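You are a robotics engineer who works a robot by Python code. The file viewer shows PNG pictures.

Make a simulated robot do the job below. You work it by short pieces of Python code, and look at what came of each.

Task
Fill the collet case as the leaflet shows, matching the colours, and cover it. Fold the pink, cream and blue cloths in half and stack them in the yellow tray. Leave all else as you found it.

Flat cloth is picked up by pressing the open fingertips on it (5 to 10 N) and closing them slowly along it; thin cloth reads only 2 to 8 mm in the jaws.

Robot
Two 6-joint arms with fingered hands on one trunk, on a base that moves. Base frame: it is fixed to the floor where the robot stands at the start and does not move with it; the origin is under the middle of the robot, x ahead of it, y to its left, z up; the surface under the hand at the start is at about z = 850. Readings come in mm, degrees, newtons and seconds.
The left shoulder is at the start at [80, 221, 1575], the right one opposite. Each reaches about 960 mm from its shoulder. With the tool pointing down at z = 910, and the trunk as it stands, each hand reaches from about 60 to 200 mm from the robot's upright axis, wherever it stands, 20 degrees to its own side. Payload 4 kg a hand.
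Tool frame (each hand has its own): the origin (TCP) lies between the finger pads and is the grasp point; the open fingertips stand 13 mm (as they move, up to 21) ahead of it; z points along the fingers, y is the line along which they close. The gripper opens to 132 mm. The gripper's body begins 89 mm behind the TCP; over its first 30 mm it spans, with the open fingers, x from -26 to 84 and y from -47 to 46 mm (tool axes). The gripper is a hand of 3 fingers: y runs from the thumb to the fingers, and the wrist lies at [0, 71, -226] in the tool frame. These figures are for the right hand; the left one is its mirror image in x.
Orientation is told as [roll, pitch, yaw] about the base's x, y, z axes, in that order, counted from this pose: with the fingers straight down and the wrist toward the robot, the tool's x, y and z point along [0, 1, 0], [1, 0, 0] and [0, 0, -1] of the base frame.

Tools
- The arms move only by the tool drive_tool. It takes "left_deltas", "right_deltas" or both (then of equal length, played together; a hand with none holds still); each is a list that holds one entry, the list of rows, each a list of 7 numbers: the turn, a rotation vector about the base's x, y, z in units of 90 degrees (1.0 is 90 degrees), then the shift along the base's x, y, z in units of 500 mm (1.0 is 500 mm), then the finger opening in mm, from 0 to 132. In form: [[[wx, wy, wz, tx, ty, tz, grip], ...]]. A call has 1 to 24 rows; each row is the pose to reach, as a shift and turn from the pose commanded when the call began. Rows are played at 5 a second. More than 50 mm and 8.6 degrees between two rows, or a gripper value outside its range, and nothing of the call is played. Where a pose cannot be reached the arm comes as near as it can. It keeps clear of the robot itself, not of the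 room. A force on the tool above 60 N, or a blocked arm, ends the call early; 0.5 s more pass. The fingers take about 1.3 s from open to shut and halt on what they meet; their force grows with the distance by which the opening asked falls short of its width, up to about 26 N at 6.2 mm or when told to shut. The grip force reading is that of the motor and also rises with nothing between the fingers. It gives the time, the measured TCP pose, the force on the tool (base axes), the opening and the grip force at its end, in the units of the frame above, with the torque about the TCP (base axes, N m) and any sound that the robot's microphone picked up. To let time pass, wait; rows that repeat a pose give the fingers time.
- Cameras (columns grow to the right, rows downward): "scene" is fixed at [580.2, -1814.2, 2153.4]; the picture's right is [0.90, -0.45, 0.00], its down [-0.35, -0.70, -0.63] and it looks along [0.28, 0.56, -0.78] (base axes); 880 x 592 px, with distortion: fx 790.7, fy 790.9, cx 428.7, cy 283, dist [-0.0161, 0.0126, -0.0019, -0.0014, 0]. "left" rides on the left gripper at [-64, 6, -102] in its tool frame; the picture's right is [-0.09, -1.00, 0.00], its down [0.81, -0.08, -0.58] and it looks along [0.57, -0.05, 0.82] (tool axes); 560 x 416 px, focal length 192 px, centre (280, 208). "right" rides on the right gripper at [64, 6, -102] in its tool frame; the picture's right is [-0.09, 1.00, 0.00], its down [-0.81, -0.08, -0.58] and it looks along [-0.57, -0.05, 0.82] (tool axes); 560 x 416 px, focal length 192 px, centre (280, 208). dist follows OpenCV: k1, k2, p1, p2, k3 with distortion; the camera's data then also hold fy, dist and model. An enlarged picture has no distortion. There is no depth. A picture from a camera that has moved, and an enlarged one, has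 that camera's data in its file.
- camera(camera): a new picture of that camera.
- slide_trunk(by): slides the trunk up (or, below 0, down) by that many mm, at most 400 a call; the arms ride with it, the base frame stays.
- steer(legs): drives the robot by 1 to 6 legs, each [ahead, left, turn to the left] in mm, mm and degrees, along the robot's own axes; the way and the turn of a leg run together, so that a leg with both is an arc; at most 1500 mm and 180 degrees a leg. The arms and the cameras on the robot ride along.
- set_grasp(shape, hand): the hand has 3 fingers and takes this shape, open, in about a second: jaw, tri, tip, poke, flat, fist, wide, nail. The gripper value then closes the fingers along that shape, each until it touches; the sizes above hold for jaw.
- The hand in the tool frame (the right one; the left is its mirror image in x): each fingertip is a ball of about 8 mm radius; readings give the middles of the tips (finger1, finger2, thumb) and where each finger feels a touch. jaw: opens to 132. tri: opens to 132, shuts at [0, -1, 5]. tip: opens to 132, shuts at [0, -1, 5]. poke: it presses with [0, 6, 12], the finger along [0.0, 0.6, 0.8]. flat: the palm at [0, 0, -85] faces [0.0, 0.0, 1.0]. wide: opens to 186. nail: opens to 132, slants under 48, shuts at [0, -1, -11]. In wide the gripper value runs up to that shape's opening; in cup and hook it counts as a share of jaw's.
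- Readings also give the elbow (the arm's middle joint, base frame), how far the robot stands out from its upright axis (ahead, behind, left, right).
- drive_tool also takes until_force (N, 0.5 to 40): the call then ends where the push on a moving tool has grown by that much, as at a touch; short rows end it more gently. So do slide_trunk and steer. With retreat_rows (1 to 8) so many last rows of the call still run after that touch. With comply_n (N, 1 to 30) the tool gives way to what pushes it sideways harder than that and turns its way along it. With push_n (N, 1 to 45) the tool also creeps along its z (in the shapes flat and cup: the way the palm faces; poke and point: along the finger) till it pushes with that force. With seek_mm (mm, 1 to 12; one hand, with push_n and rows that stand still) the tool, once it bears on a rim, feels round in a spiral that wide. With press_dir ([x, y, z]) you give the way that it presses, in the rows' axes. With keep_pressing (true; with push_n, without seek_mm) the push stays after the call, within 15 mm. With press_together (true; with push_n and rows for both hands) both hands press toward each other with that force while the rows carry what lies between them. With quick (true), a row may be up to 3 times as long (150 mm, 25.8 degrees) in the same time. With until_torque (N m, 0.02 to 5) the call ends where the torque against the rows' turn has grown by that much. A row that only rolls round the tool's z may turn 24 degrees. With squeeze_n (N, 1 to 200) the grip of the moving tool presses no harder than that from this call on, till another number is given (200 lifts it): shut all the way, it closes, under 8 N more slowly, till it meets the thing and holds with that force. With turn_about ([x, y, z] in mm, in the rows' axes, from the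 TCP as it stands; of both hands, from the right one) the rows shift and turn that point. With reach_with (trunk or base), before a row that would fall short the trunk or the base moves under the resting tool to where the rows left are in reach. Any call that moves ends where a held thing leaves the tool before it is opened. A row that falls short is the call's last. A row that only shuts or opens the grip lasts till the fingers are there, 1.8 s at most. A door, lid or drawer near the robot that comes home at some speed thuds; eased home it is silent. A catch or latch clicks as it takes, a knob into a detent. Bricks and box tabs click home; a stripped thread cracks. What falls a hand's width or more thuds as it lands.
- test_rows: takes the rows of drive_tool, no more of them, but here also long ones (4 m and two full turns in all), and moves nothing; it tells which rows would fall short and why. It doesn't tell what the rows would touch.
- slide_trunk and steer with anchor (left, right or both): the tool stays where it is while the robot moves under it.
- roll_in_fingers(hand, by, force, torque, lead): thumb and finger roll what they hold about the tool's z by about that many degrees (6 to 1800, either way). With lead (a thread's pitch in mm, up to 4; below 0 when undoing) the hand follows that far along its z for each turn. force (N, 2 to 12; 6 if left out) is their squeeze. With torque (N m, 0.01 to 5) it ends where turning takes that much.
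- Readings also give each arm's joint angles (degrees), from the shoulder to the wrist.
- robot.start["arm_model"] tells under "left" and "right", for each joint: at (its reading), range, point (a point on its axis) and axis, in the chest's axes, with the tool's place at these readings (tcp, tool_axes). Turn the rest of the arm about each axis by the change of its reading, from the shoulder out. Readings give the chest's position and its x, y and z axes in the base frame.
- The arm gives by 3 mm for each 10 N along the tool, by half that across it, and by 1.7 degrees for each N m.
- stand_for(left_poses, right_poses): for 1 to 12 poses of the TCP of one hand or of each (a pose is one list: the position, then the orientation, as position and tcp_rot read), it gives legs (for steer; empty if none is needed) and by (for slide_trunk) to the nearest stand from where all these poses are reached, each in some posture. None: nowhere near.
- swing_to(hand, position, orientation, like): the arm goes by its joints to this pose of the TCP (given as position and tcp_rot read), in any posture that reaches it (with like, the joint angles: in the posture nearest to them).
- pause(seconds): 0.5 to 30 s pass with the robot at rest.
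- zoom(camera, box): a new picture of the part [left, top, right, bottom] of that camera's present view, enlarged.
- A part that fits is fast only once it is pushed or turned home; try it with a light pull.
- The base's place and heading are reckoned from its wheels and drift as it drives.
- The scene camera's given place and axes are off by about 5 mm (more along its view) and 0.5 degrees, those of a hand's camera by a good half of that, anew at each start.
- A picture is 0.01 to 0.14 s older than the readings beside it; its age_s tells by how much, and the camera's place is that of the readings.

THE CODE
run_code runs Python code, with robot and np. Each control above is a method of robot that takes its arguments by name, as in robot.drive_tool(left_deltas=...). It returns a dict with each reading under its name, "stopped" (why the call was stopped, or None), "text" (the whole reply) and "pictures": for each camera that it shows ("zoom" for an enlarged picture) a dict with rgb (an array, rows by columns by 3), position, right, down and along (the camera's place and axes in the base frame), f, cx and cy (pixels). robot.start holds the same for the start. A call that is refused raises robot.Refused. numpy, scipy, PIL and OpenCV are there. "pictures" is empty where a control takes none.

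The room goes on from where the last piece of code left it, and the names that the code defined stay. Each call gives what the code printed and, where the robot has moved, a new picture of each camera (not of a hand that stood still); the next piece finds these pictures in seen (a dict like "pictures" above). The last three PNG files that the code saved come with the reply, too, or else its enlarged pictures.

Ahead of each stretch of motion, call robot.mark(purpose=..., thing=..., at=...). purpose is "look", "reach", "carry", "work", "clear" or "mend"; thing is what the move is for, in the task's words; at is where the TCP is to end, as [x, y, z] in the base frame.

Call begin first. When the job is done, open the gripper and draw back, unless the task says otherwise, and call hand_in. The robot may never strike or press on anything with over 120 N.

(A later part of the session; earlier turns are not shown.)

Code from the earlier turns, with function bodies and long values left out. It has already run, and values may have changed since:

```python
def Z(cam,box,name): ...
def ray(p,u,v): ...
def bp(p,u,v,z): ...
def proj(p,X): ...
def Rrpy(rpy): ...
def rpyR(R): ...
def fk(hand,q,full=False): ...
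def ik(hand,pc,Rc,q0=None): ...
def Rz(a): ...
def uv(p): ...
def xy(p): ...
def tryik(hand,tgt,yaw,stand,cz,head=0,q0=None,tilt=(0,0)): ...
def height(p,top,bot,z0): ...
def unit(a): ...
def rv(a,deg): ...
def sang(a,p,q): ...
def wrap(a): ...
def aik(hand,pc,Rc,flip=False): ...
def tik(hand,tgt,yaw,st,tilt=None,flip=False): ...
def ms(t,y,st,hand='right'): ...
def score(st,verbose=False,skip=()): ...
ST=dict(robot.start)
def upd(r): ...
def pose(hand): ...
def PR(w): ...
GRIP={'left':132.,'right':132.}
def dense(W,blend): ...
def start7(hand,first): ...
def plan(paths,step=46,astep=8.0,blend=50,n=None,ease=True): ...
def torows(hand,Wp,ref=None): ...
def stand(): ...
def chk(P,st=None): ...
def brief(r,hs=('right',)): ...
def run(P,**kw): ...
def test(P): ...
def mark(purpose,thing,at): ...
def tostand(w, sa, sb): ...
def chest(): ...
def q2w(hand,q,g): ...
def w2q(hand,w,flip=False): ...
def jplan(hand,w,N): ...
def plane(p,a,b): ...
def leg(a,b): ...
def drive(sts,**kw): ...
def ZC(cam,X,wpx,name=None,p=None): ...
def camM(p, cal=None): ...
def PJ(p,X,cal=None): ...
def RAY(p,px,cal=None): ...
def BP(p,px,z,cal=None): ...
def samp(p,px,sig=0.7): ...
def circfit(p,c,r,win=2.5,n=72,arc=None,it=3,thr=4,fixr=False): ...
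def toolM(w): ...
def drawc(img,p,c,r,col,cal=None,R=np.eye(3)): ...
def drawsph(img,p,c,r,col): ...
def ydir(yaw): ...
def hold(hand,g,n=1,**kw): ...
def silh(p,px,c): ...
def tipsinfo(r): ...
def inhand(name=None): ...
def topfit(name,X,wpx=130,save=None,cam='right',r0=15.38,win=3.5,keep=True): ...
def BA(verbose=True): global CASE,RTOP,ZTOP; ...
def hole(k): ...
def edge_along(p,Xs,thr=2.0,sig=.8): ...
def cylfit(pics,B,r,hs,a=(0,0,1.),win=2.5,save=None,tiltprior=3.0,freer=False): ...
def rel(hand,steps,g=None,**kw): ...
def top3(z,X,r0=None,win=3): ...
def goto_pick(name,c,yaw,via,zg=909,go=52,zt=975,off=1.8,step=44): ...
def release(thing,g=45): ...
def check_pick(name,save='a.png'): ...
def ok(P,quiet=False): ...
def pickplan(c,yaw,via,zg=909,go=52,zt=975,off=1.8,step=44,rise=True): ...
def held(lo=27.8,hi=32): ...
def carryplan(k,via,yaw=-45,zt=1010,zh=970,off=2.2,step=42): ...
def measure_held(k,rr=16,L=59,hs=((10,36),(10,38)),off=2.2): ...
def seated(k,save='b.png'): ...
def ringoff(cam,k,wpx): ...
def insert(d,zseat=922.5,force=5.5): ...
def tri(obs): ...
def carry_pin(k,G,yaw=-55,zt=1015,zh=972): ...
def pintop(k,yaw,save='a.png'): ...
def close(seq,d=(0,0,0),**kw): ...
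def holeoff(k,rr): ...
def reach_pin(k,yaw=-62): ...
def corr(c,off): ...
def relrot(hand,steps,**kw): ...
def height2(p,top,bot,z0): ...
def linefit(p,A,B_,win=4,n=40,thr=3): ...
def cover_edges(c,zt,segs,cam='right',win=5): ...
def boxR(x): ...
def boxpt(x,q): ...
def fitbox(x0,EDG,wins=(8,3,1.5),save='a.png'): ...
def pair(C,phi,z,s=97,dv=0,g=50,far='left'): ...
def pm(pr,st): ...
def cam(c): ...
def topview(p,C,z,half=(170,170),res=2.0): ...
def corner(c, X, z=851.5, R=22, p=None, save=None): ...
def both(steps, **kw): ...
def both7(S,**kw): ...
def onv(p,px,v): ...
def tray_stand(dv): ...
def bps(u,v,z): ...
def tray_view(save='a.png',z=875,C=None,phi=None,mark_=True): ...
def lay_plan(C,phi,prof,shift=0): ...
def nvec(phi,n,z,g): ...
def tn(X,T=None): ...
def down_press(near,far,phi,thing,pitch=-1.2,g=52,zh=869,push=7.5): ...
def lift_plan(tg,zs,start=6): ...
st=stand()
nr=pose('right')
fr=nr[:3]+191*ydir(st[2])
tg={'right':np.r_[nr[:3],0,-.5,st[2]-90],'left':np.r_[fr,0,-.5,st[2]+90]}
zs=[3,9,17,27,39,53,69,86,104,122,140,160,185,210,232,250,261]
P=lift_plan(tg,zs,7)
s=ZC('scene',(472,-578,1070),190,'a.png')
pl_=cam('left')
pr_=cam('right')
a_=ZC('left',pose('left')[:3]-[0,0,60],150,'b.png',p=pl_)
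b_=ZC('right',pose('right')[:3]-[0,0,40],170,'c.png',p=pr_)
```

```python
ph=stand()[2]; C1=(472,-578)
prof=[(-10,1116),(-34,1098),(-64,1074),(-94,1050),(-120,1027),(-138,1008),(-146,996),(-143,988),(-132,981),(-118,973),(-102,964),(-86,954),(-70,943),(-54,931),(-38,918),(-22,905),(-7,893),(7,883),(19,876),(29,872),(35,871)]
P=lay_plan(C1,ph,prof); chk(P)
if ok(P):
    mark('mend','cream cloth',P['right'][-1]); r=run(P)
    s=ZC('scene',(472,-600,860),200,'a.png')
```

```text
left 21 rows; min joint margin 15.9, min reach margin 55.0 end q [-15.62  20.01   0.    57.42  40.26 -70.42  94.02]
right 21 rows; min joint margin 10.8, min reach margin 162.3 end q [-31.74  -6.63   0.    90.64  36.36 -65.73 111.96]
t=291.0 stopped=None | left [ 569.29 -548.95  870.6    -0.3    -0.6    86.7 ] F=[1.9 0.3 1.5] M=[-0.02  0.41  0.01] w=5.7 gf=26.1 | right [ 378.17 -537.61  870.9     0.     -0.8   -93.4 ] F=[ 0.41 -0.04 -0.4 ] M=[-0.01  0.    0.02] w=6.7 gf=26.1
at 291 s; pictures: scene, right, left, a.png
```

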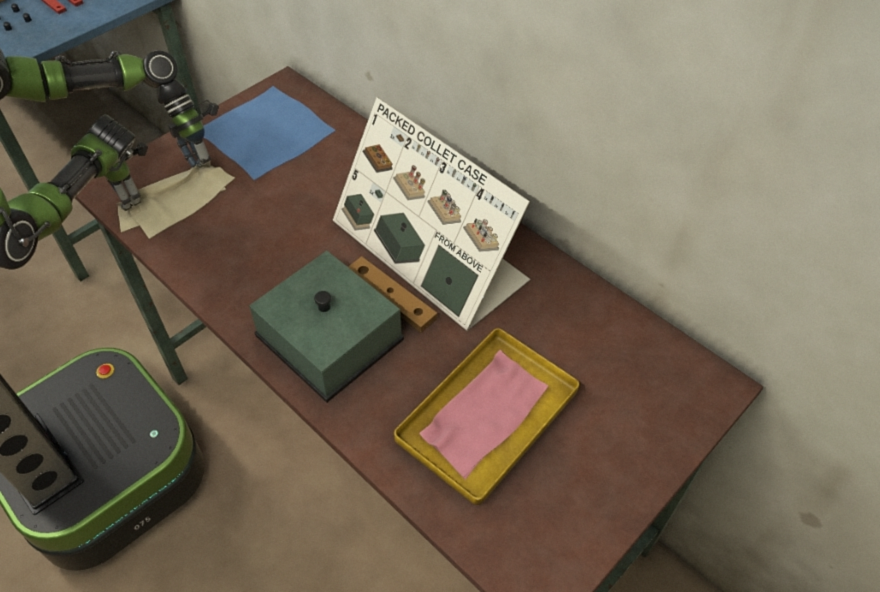

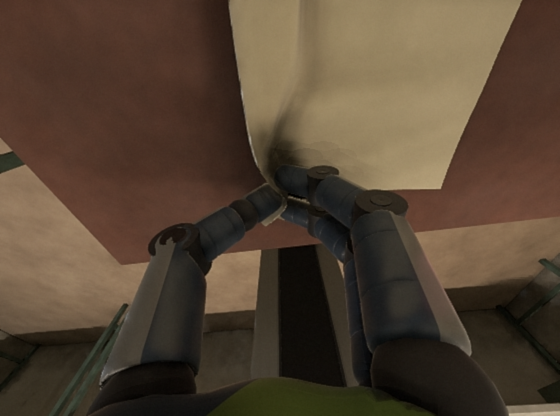

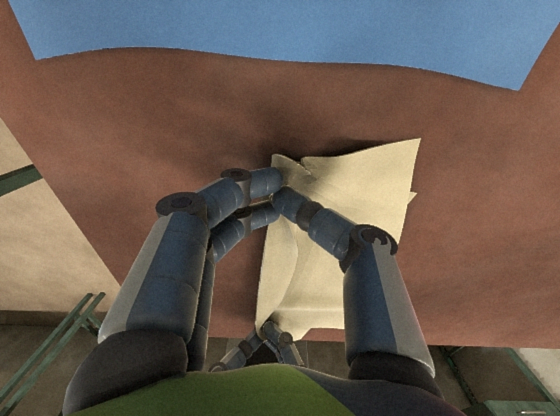

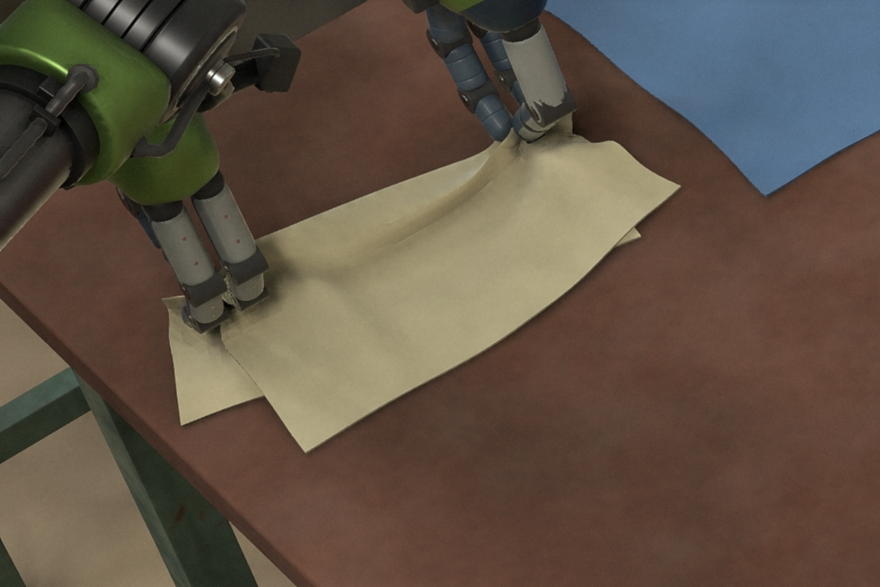

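```python
print(pose('left'),pose('right'),stand(),GRIP)
s=ZC('scene',(470,-570,855),130,'s.png')
```

```text
[ 569.29 -548.95  870.6    -0.3    -0.6    86.7 ] [ 378.17 -537.61  870.9     0.     -0.8   -93.4 ] (np.float64(15.500184475349016), np.float64(-538.2722027759098), -3.4000000000000004, 1546.4) {'left': 0.0, 'right': 0.0}
at 291 s; pictures: s.png
```

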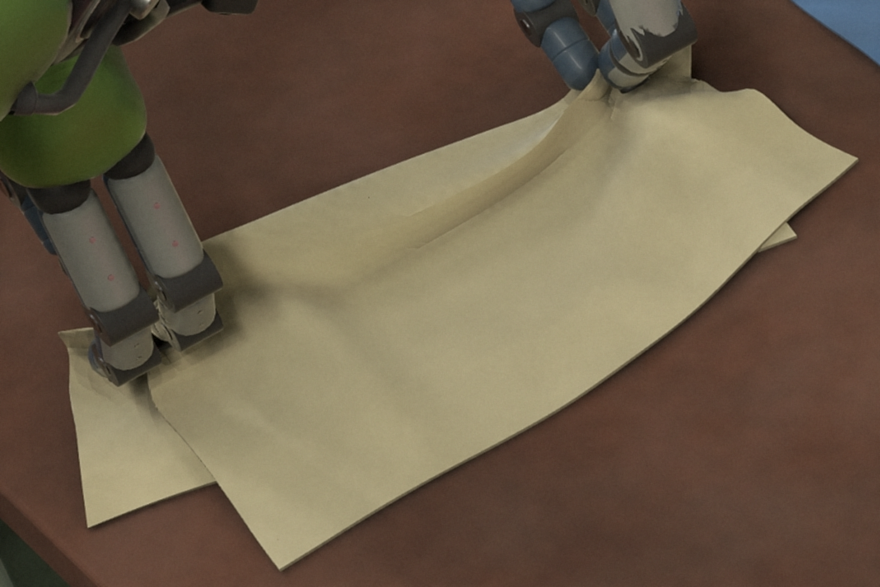

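```python
from PIL import Image
pl=cam('left'); pr=cam('right'); ps=cam('scene')
Image.fromarray(pl['rgb']).resize((1120,832),Image.LANCZOS).save('l.png')
Image.fromarray(pr['rgb']).resize((1120,832),Image.LANCZOS).save('r.png')
Image.fromarray(ps['rgb']).save('sc.png')
for nm,px in dict(bn=(88,527),tn=(280,570),tf=(857,158),bf=(795,236),fn=(58,332),cross=(217,483),mid=(600,385),m2=(700,305)).items():
    print(nm,np.round(BP(s,px,853),1))
```

```text
bn [[ 324.2 -588.7  853. ]]
tn [[ 358.2 -650.2  853. ]]
tf [[ 607.9 -627.   853. ]]
bf [[ 569.5 -643.2  853. ]]
fn [[ 365.3 -502.7  853. ]]
cross [[ 365.  -601.8  853. ]]
mid [[ 480.7 -654.8  853. ]]
m2 [[ 526.7 -647.5  853. ]]
at 291 s; pictures: l.png, r.png, sc.png
```

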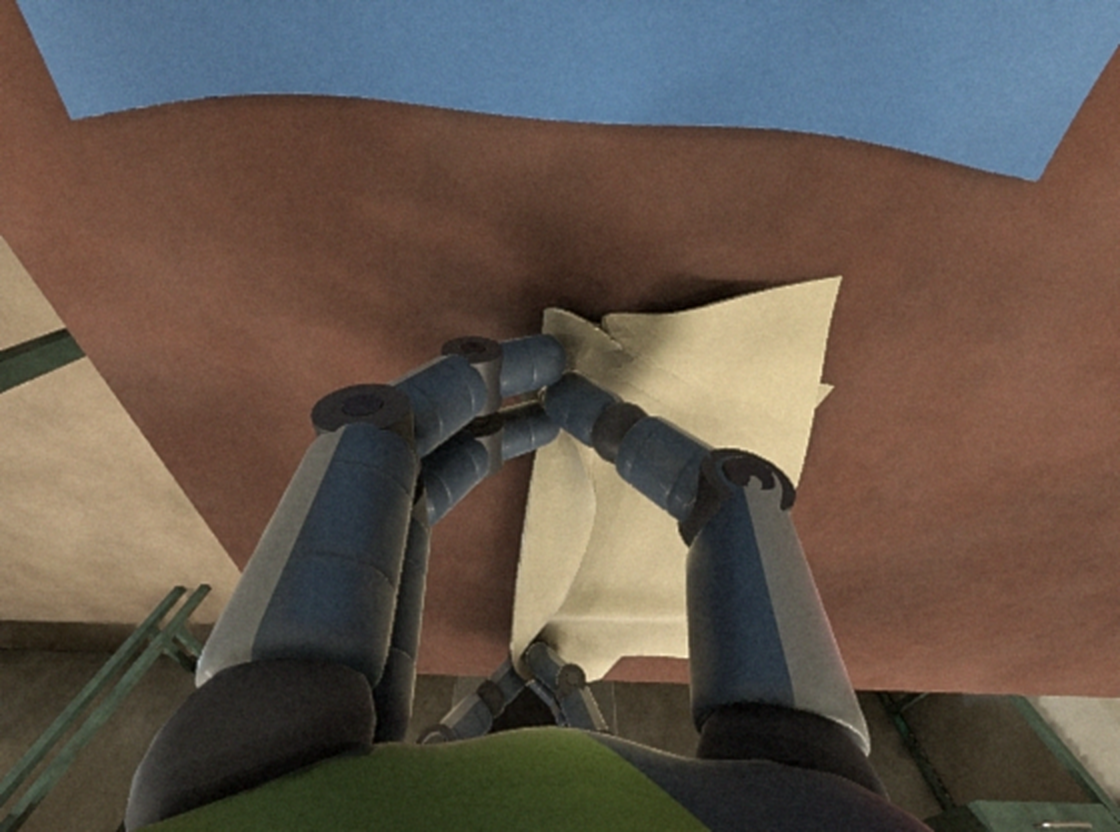

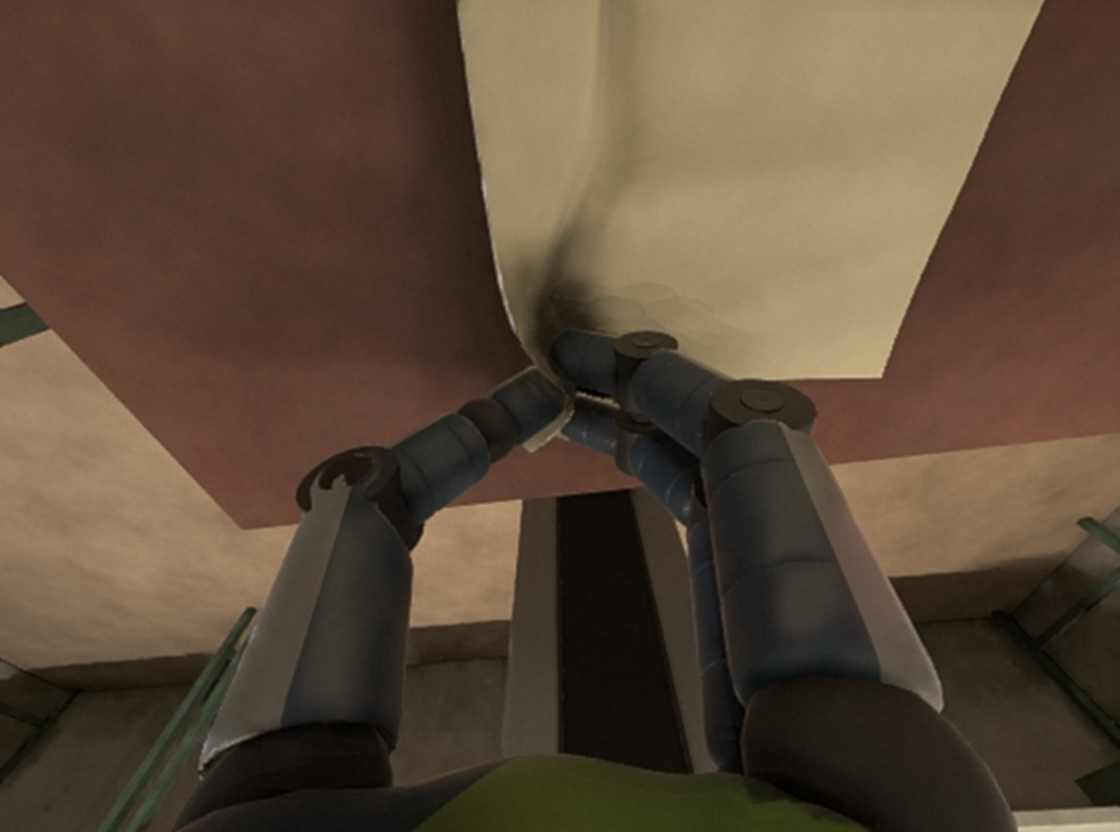

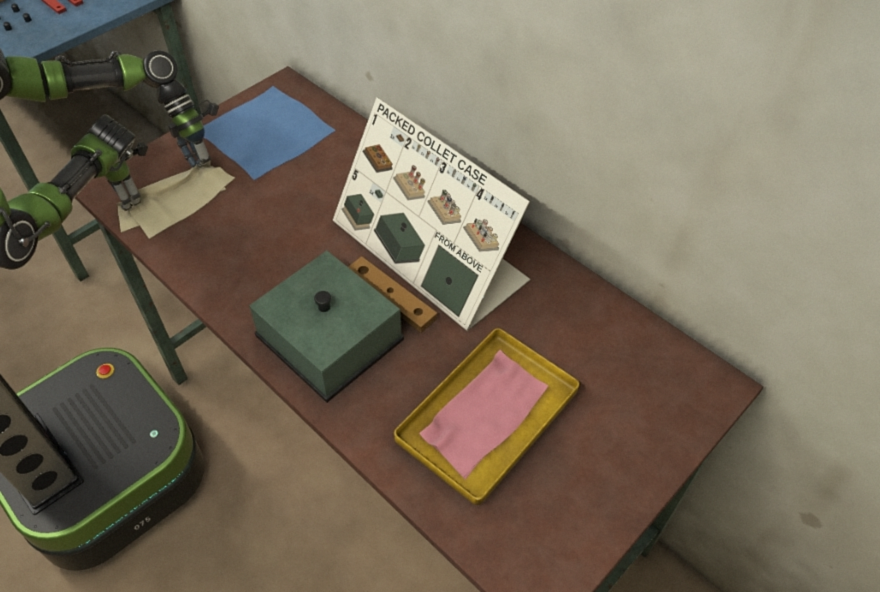

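```python
w=pose('right')
mark('mend','cream cloth',w[:3]+[0,12,26])
r=rel('right',[(0,4,0,10),(0,11,0,22),(0,19,2,34),(0,23,8,44),(0,20,18,50),(0,12,26,52)])
s=ZC('scene',(440,-560,855),130,'s.png')
pr=ZC('right',(375,-540,855),300,'r.png')
print(ST['left_opening'] if 'left_opening' in ST else [k for k in ST])
```

```text
t=292.6 stopped=None | right [ 378.36 -525.41  897.      0.     -0.6   -93.4 ] F=[-0.06  0.76 -0.8 ] M=[-0.12  0.01  0.  ] w=51.2 gf=0.0
['stopped', 'text', 'clock', 'left_position', 'left_tcp_rot', 'left_wrist_force', 'left_moment', 'left_width', 'left_grasp_force', 'left_shape', 'left_fingertips', 'left_joint angles', 'left_elbow', 'right_position', 'right_tcp_rot', 'right_wrist_force', 'right_moment', 'right_width', 'right_grasp_force', 'right_shape', 'right_fingertips', 'right_joint angles', 'right_elbow', 'trunk travel left (down, up)', 'robot x, y, heading', 'stands out', 'chest position', 'chest axes', 'pictures', 'arm_model', "left joints allow a turn about the tool's z of", "right joints allow a turn about the tool's z of", 'taken', 'left_mean force', 'right_mean force', 'right_touch', 'stopped in row 11 (right hand)', 'right hand out of reach, approached as far as the arm can', 'stopped in row 7 (right hand)', 'stopped in row 10 (right hand)', 'stopped in row 9 (right hand)', 'stopped in row 2 (left hand)', 'left_touch', 'stopped in row 5 (left hand)']
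at 293 s; pictures: scene, right, s.png, r.png
```

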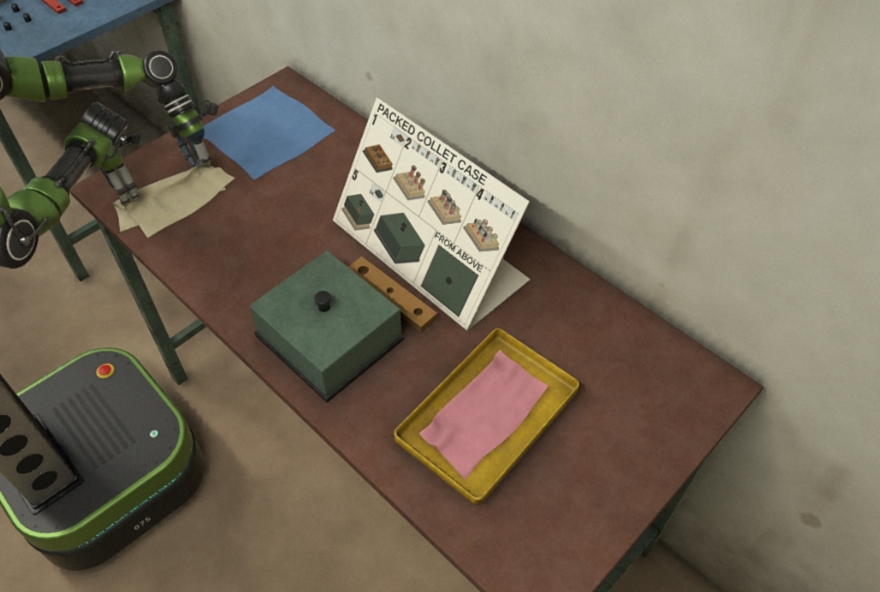

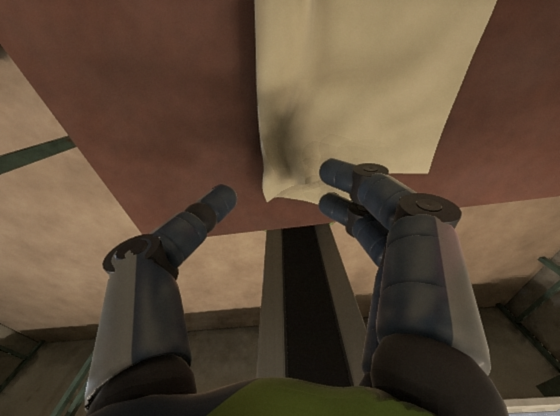

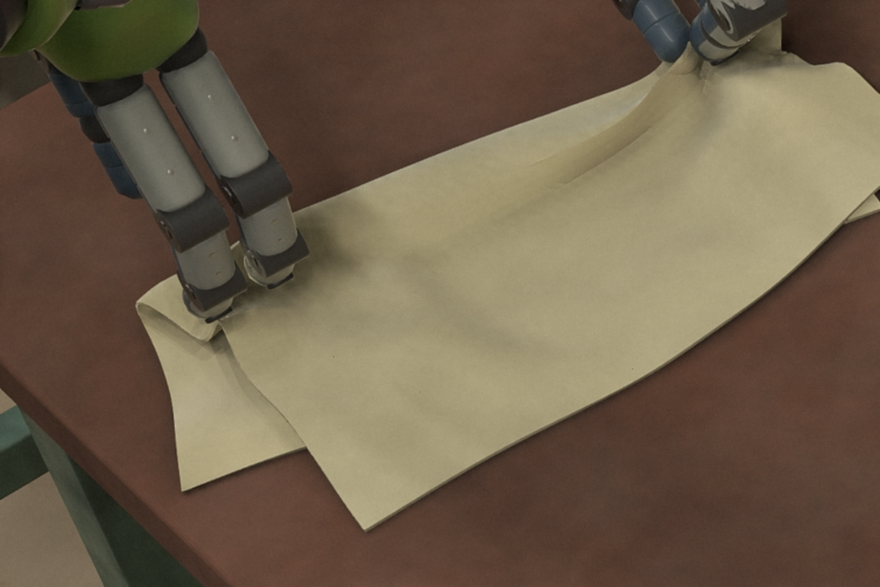

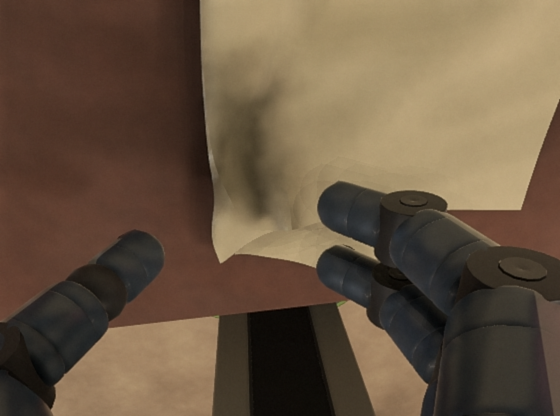

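```python
s2=ZC('scene',(365,-545,860),55,'s.png')
pr2=ZC('right',(365,-535,858),130,'r.png')
prw=cam('right')
im,us,vs=topview(prw,(400,-560),856,half=(110,130),res=3.0)
Image.fromarray(im).save('t.png'); print(im.shape,us[[0,-1]] if hasattr(us,'__len__') else us,vs[[0,-1]])
```

```text
(660, 780, 3) [510.   290.33] [-430.   -689.67]
at 293 s; pictures: s.png, r.png, t.png
```

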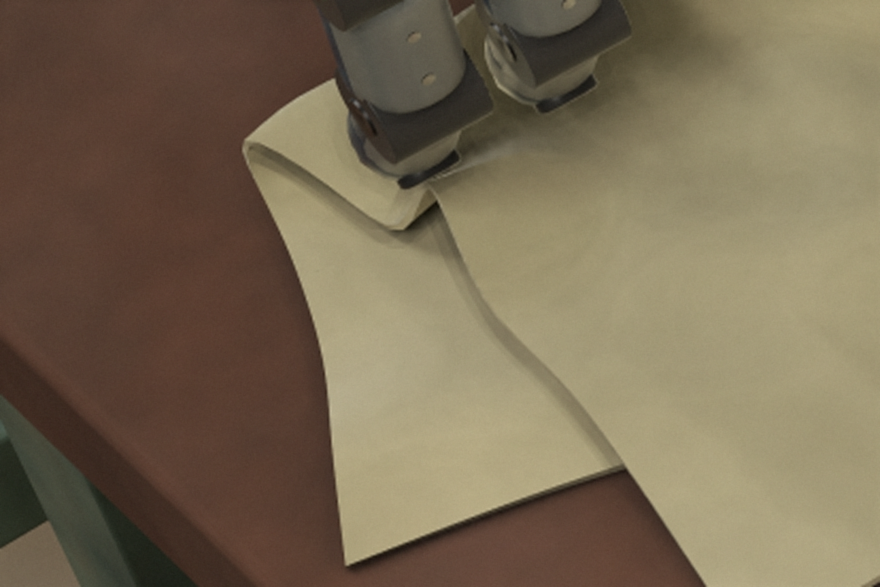

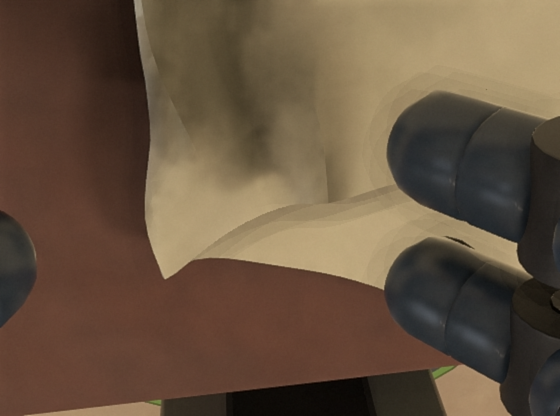

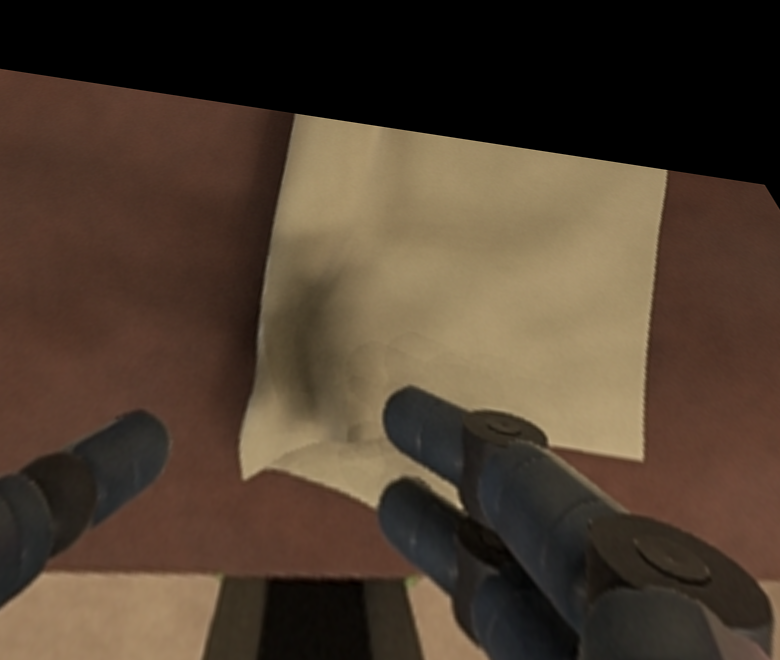

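```python
w=pose('right'); tgt=np.array([392,-532.5,873.])
mark('mend','cream cloth',tgt)
d=tgt-w[:3]
r=rel('right',[(d[0]*.6,d[1]*.6,-6,52),(d[0],d[1],-15,52),(d[0],d[1],-21,52),(d[0],d[1],d[2],52)])
e=tgt-pose('right')[:3]
r=both({'right':[(e[0],e[1],0,52)]*5},push_n=3.5)
s=ZC('scene',(400,-560,855),100,'s.png')
pr=ZC('right',(385,-540,855),260,'r.png')
```

```text
t=293.9 stopped=None | right [ 391.73 -532.34  873.5     0.     -0.7   -93.4 ] F=[ 0.04  0.73 -0.2 ] M=[-0.11  0.03  0.02] w=51.5 gf=0.0
t=295.3 stopped=None | right [ 391.73 -532.34  866.7     0.     -0.7   -93.4 ] F=[0.42 0.6  0.1 ] M=[-0.11  0.06  0.03] w=51.5 gf=0.1 | left [ 569.33 -548.86  870.6    -0.3    -0.7    86.7 ] F=[1.81 0.65 0.9 ] M=[-0.09  0.38  0.01] w=5.7 gf=25.7
right [[11.5, 34.4, 5.1], [-11.7, 33.8, 5.6], [0.7, -35.9, 4.7]] None [-0.21, 0.72, -0.22]
left [[-11.5, 6.6, 3.0], [12.0, 4.7, 3.2], [0.0, -4.7, 0.9]] None [1.67, 1.28, 0.98]
at 295 s; pictures: scene, right, s.png, r.png
```

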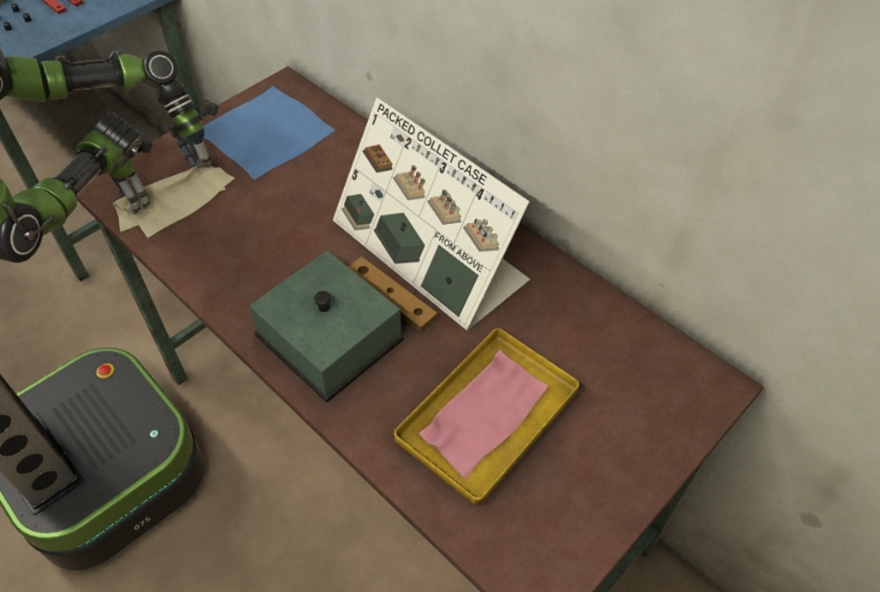

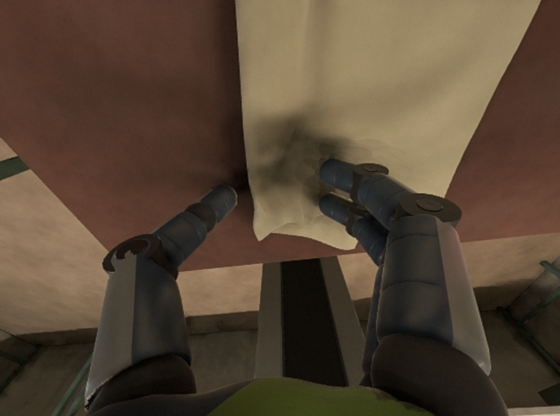

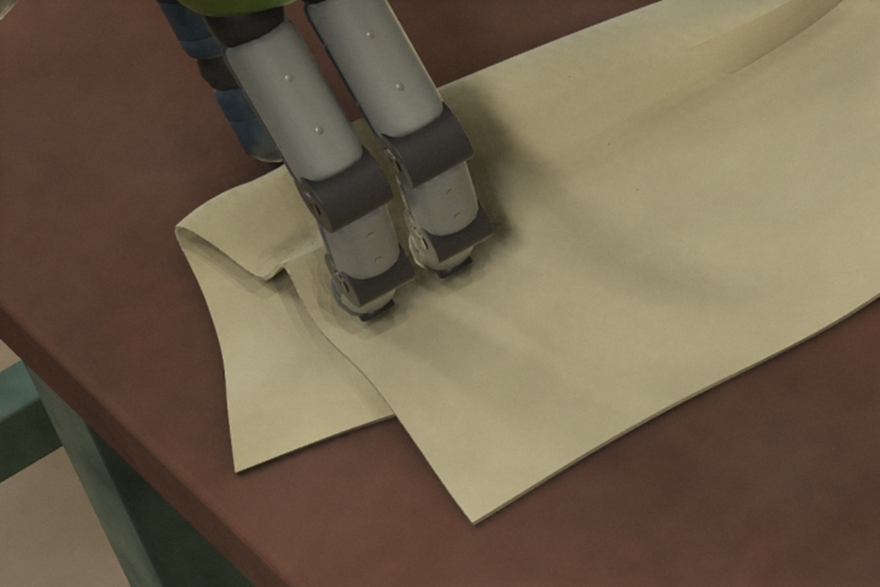

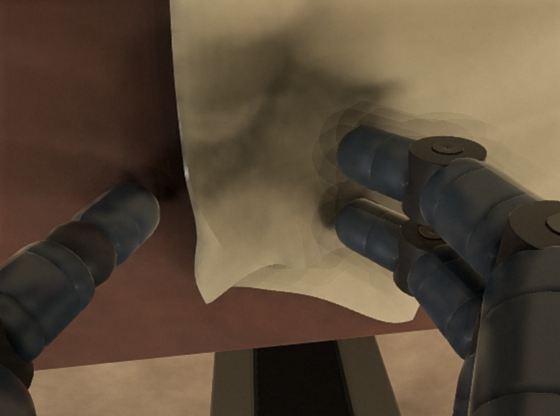

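```python
s0=s
def corners(p,box=None):
    pass
r=both({'right':[(0,0,0,52)]*4+[(0,0,0,48),(0,0,0,44),(0,.5,0,40),(0,2,0,36),(0,4,0,32),(0,6,0,28)]},push_n=3.5,squeeze_n=6)
s=ZC('scene',(400,-560,855),100,'s.png')
pr=ZC('right',(385,-540,855),260,'r.png')
```

```text
t=298.4 stopped=None | right [ 392.28 -527.66  865.4     0.     -1.    -93.4 ] F=[ 0.27 -1.05  2.7 ] M=[-0.2   0.05  0.03] w=30.1 gf=5.9 | left [ 569.26 -549.05  870.7    -0.3    -0.7    86.7 ] F=[1.99 0.26 1.2 ] M=[-0.02  0.41  0.01] w=5.7 gf=25.9
right [[12.1, 22.8, 5.1], [-11.1, 25.4, 5.1], [-0.3, -21.0, 3.6]] None None
left [[-11.5, 6.6, 3.0], [12.0, 4.7, 3.2], [0.0, -4.7, 0.9]] None None
at 299 s; pictures: scene, right, s.png, r.png
```

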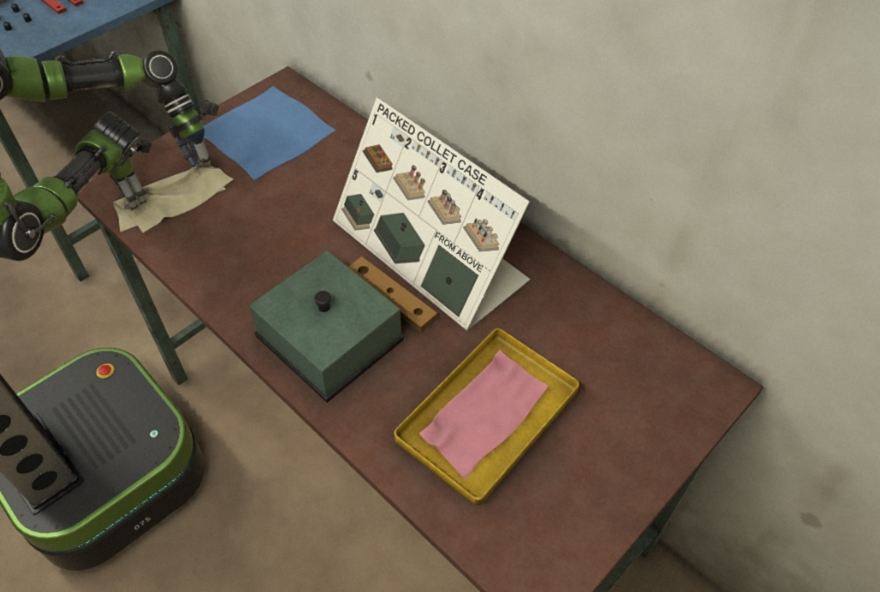

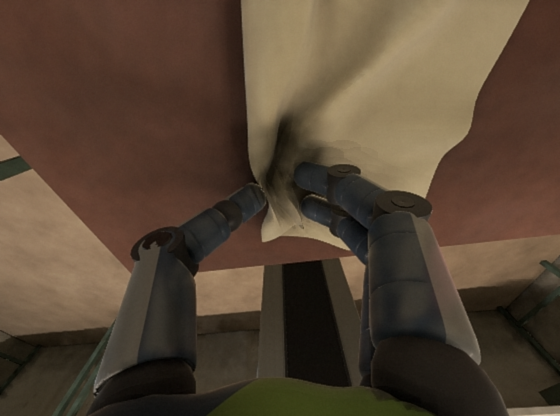

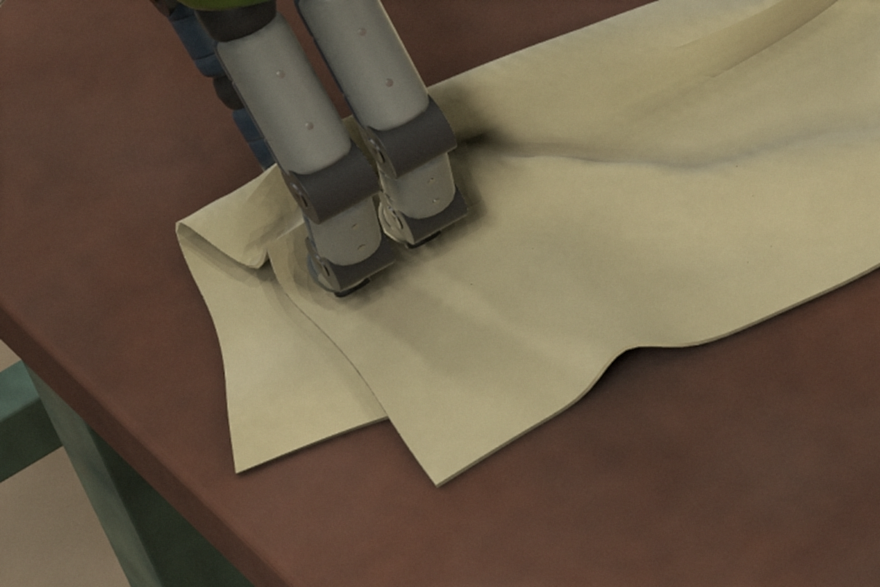

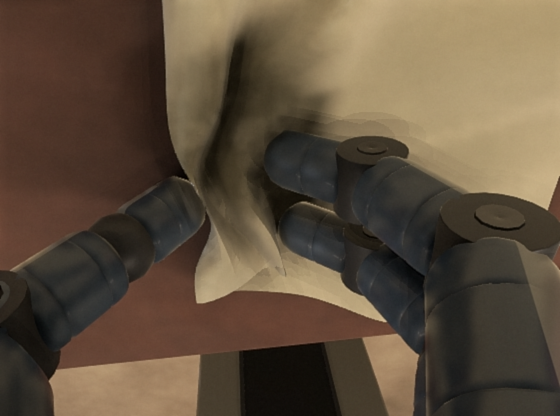

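```python
r=both({'right':[(0,-2,0,34),(0,-4,0,40),(0,-6,0,46),(0,-8,0,52),(0,-11,0,54),(0,-13,0,54)]},push_n=3.5)
r=rel('right',[(0,0,6,54),(0,0,15,52),(0,0,24,42),(0,0,26,34)])
s=ZC('scene',(400,-560,855),100,'s.png')
pr=ZC('right',(385,-540,855),220,'r.png')
```

```text
t=300.6 stopped=None | right [ 391.44 -539.32  865.3    -0.1    -0.9   -93.4 ] F=[0.14 1.01 2.3 ] M=[-0.29  0.05  0.02] w=58.9 gf=0.1 | left [ 569.23 -548.82  870.7    -0.3    -0.7    86.7 ] F=[2.09 0.55 1.1 ] M=[-0.08  0.42  0.03] w=5.7 gf=25.9
right [[12.0, 40.3, 5.4], [-12.1, 39.5, 5.4], [0.3, -35.9, 4.4]] None None
left [[-11.5, 6.6, 3.0], [12.0, 4.7, 3.2], [0.0, -4.7, 0.9]] None None
t=302.1 stopped=None | right [ 391.63 -539.39  890.1     0.     -0.7   -93.4 ] F=[-0.03  0.54 -0.8 ] M=[-0.06 -0.01  0.02] w=34.0 gf=0.1
at 302 s; pictures: scene, right, s.png, r.png
```

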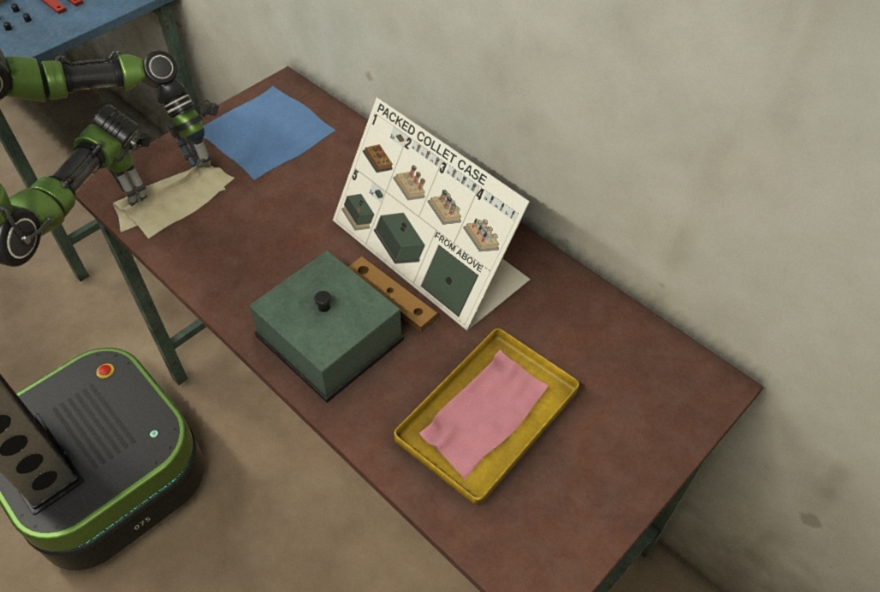

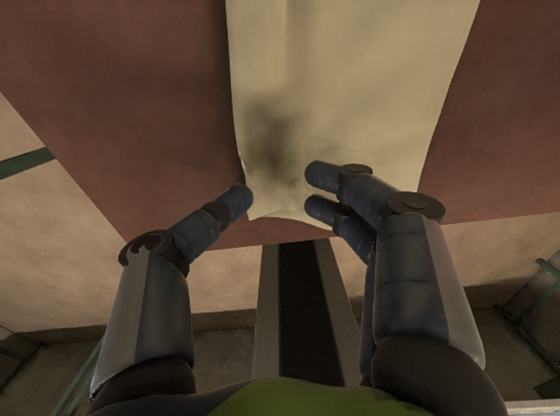

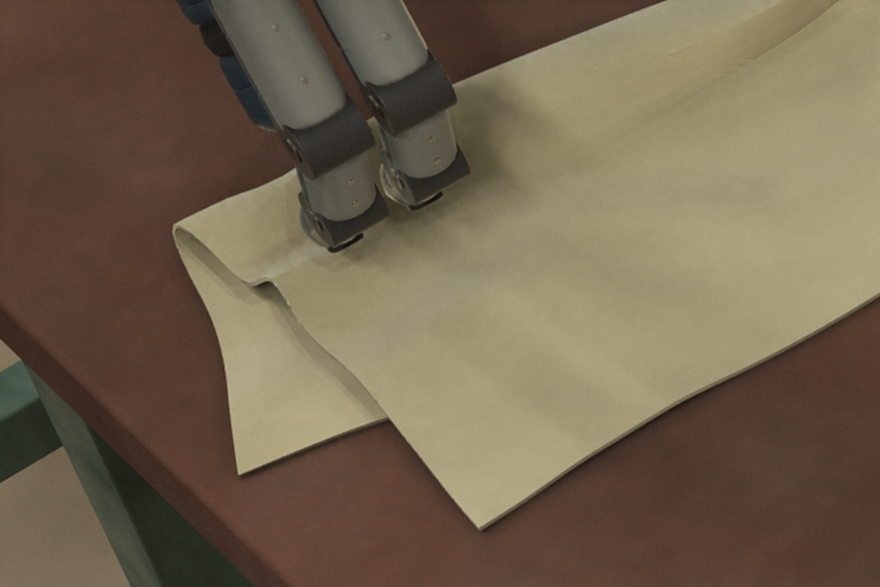

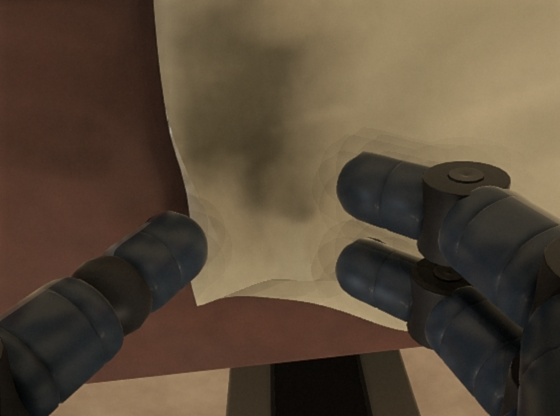

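```python
print('apex near',tri([(s,(174,229)),(pr,(197,305))]))
prw=cam('right')
for z in (853,):
    print('tn',BP(s,(480,529),z),'bn',BP(s,(238,473),z),'cross',BP(s,(387,418),z),'valley',BP(s,(252,284),857))
for px in [(197,305),(192,250),(188,205),(172,130),(160,50)]:
    print(px,[np.round(BP(pr,px,z)[0],1) for z in (858,866,872)])
for px in [(174,229),(230,200),(290,174),(470,77),(600,23)]:
    print('s',px,[np.round(BP(s,px,z)[0],1) for z in (858,866,872)])
print(ST['right_fingertips'])
im,us,vs=topview(prw,(400,-560),854,half=(110,130),res=3.0)
Image.fromarray(im).save('t.png')
```

```text
apex near (array([ 356.43, -509.37,  863.35]), [0.03, 0.03])
tn [[ 357.49 -648.58  853.  ]] bn [[ 324.26 -587.37  853.  ]] cross [[ 361.94 -597.95  853.  ]] valley [[ 362.03 -534.9   857.  ]]
(197, 305) [array([ 352.4, -507.7,  858. ]), array([ 358.5, -510.2,  866. ]), array([ 363. , -512.1,  872. ])]
(192, 250) [array([ 374.5, -511.6,  858. ]), array([ 379.2, -513.8,  866. ]), array([ 382.8, -515.5,  872. ])]
(188, 205) [array([ 390.3, -514.4,  858. ]), array([ 394. , -516.5,  866. ]), array([ 396.9, -518. ,  872. ])]
(172, 130) [array([ 413.2, -515.8,  858. ]), array([ 415.6, -517.8,  866. ]), array([ 417.4, -519.3,  872. ])]
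(160, 50) [array([ 433.3, -518.4,  858. ]), array([ 434.5, -520.2,  866. ]), array([ 435.4, -521.6,  872. ])]
s (174, 229) [array([ 358.1, -503.5,  858. ]), array([ 355.6, -512.2,  866. ]), array([ 353.8, -518.8,  872. ])]
s (230, 200) [array([ 374.3, -504.6,  858. ]), array([ 371.8, -513.3,  866. ]), array([ 369.9, -519.9,  872. ])]
s (290, 174) [array([ 390.8, -507.5,  858. ]), array([ 388.2, -516.2,  866. ]), array([ 386.2, -522.7,  872. ])]
s (470, 77) [array([ 445.1, -509.9,  858. ]), array([ 442.1, -518.6,  866. ]), array([ 439.9, -525.1,  872. ])]
s (600, 23) [array([ 481.6, -517.1,  858. ]), array([ 478.4, -525.7,  866. ]), array([ 476. , -532.2,  872. ])]
[[11.8, 25.3, 4.9], [-11.4, 24.7, 5.8], [0.3, -23.0, 3.2]]
at 302 s; pictures: t.png
```

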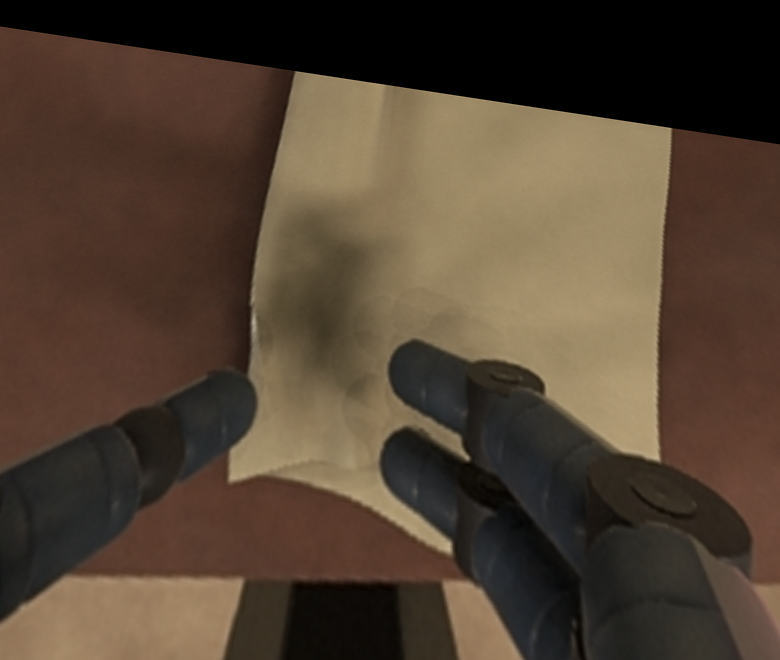

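```python
w=pose('right'); tgt=np.array([391,-541,868.5]); d=tgt-w[:3]
r=rel('right',[(d[0],d[1],-6,34),(d[0],d[1],-14,34),(d[0],d[1],-19,34),(d[0],d[1],d[2],34)])
e=tgt-pose('right')[:3]
r=both({'right':[(e[0],e[1],0,34)]*6},push_n=4.5)
s=ZC('scene',(400,-560,855),100,'s.png')
pr=ZC('right',(385,-540,855),220,'r.png')
```

```text
t=303.4 stopped=None | right [ 391.55 -540.84  868.7    -0.1    -0.7   -93.4 ] F=[0.1  0.28 0.  ] M=[-0.04  0.04  0.02] w=35.6 gf=0.0
t=304.9 stopped=None | right [ 391.01 -540.87  865.1     0.     -0.9   -93.4 ] F=[-0.19  0.07  6.1 ] M=[-0.27  0.02  0.01] w=35.6 gf=0.0 | left [ 569.2  -548.92  870.7    -0.3    -0.7    86.7 ] F=[2.07 1.09 0.8 ] M=[-0.14  0.42  0.03] w=5.7 gf=26.3
right [[11.8, 25.3, 4.9], [-12.5, 24.0, 5.2], [-0.2, -25.3, 3.9]] None [0.16, 0.07, 3.11]
left [[-11.5, 6.6, 3.0], [12.0, 4.7, 3.2], [0.0, -4.7, 0.9]] None [1.7, 1.51, 0.69]
at 305 s; pictures: scene, right, s.png, r.png
```

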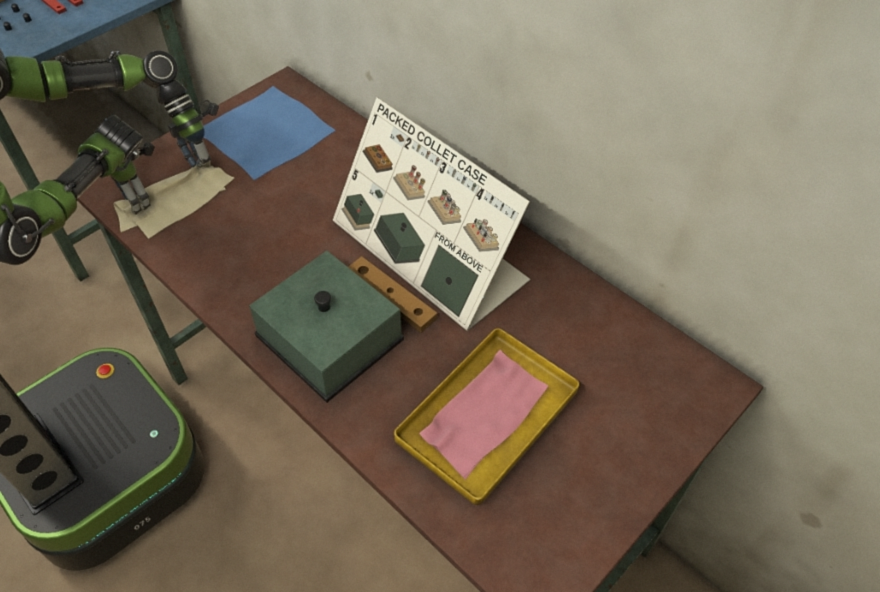

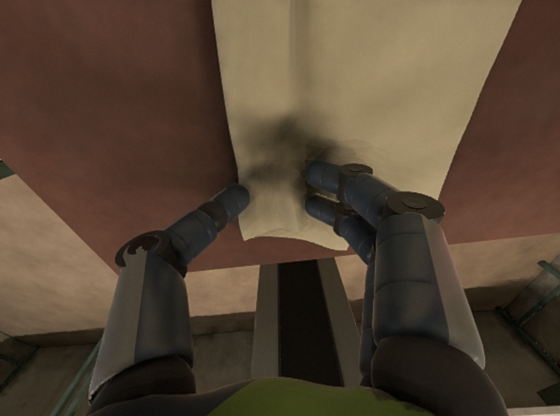

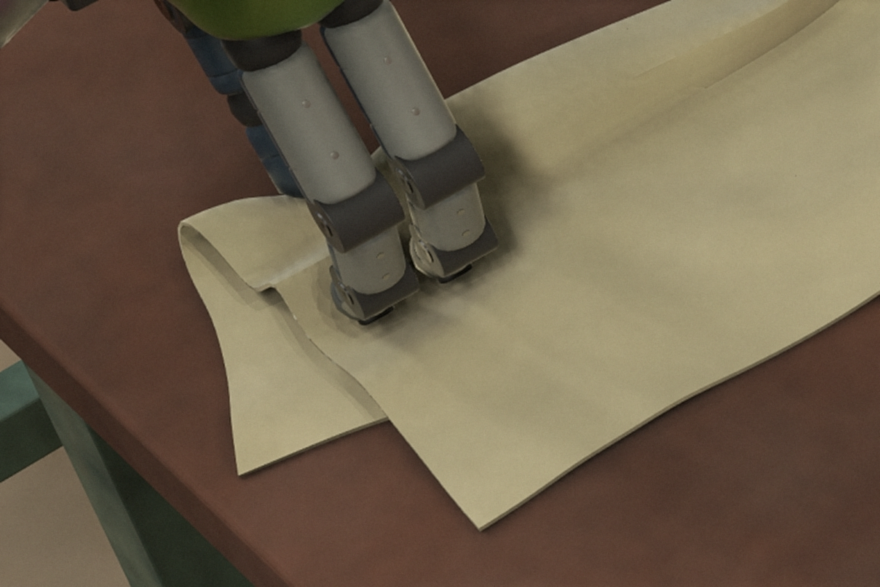

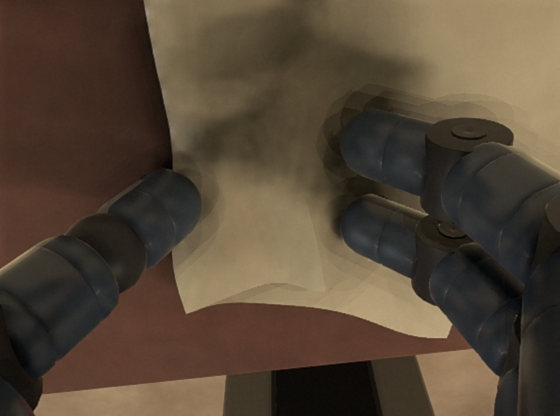

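```python
r=both7({'right':[(0,0,0,-.7,0,0,34),(0,0,0,-1.2,0,0,34),(0,1.5,0,-1.2,0,0,30),(0,3,0,-1.2,0,0,26),(0,4.5,0,-1.2,0,0,22),(0,6,0,-1.2,0,0,18)]},push_n=4.5,squeeze_n=6)
s=ZC('scene',(400,-560,855),100,'s.png')
pr=ZC('right',(385,-535,855),220,'r.png')
```

```text
t=306.8 stopped=None | right [ 390.94 -535.87  863.9     0.1    -1.7   -93.4 ] F=[-0.56 -1.92  3.9 ] M=[-0.12 -0.01  0.01] w=22.7 gf=6.4 | left [ 569.17 -549.01  870.7    -0.3    -0.7    86.7 ] F=[2.   0.58 0.8 ] M=[-0.06  0.4   0.01] w=5.7 gf=25.9
right [[11.8, 15.9, 4.4], [-12.1, 16.5, 3.0], [0.1, -15.6, 1.4]] None None
left [[-11.5, 6.6, 3.0], [12.0, 4.7, 3.2], [0.0, -4.7, 0.9]] None None
at 307 s; pictures: scene, right, s.png, r.png
```

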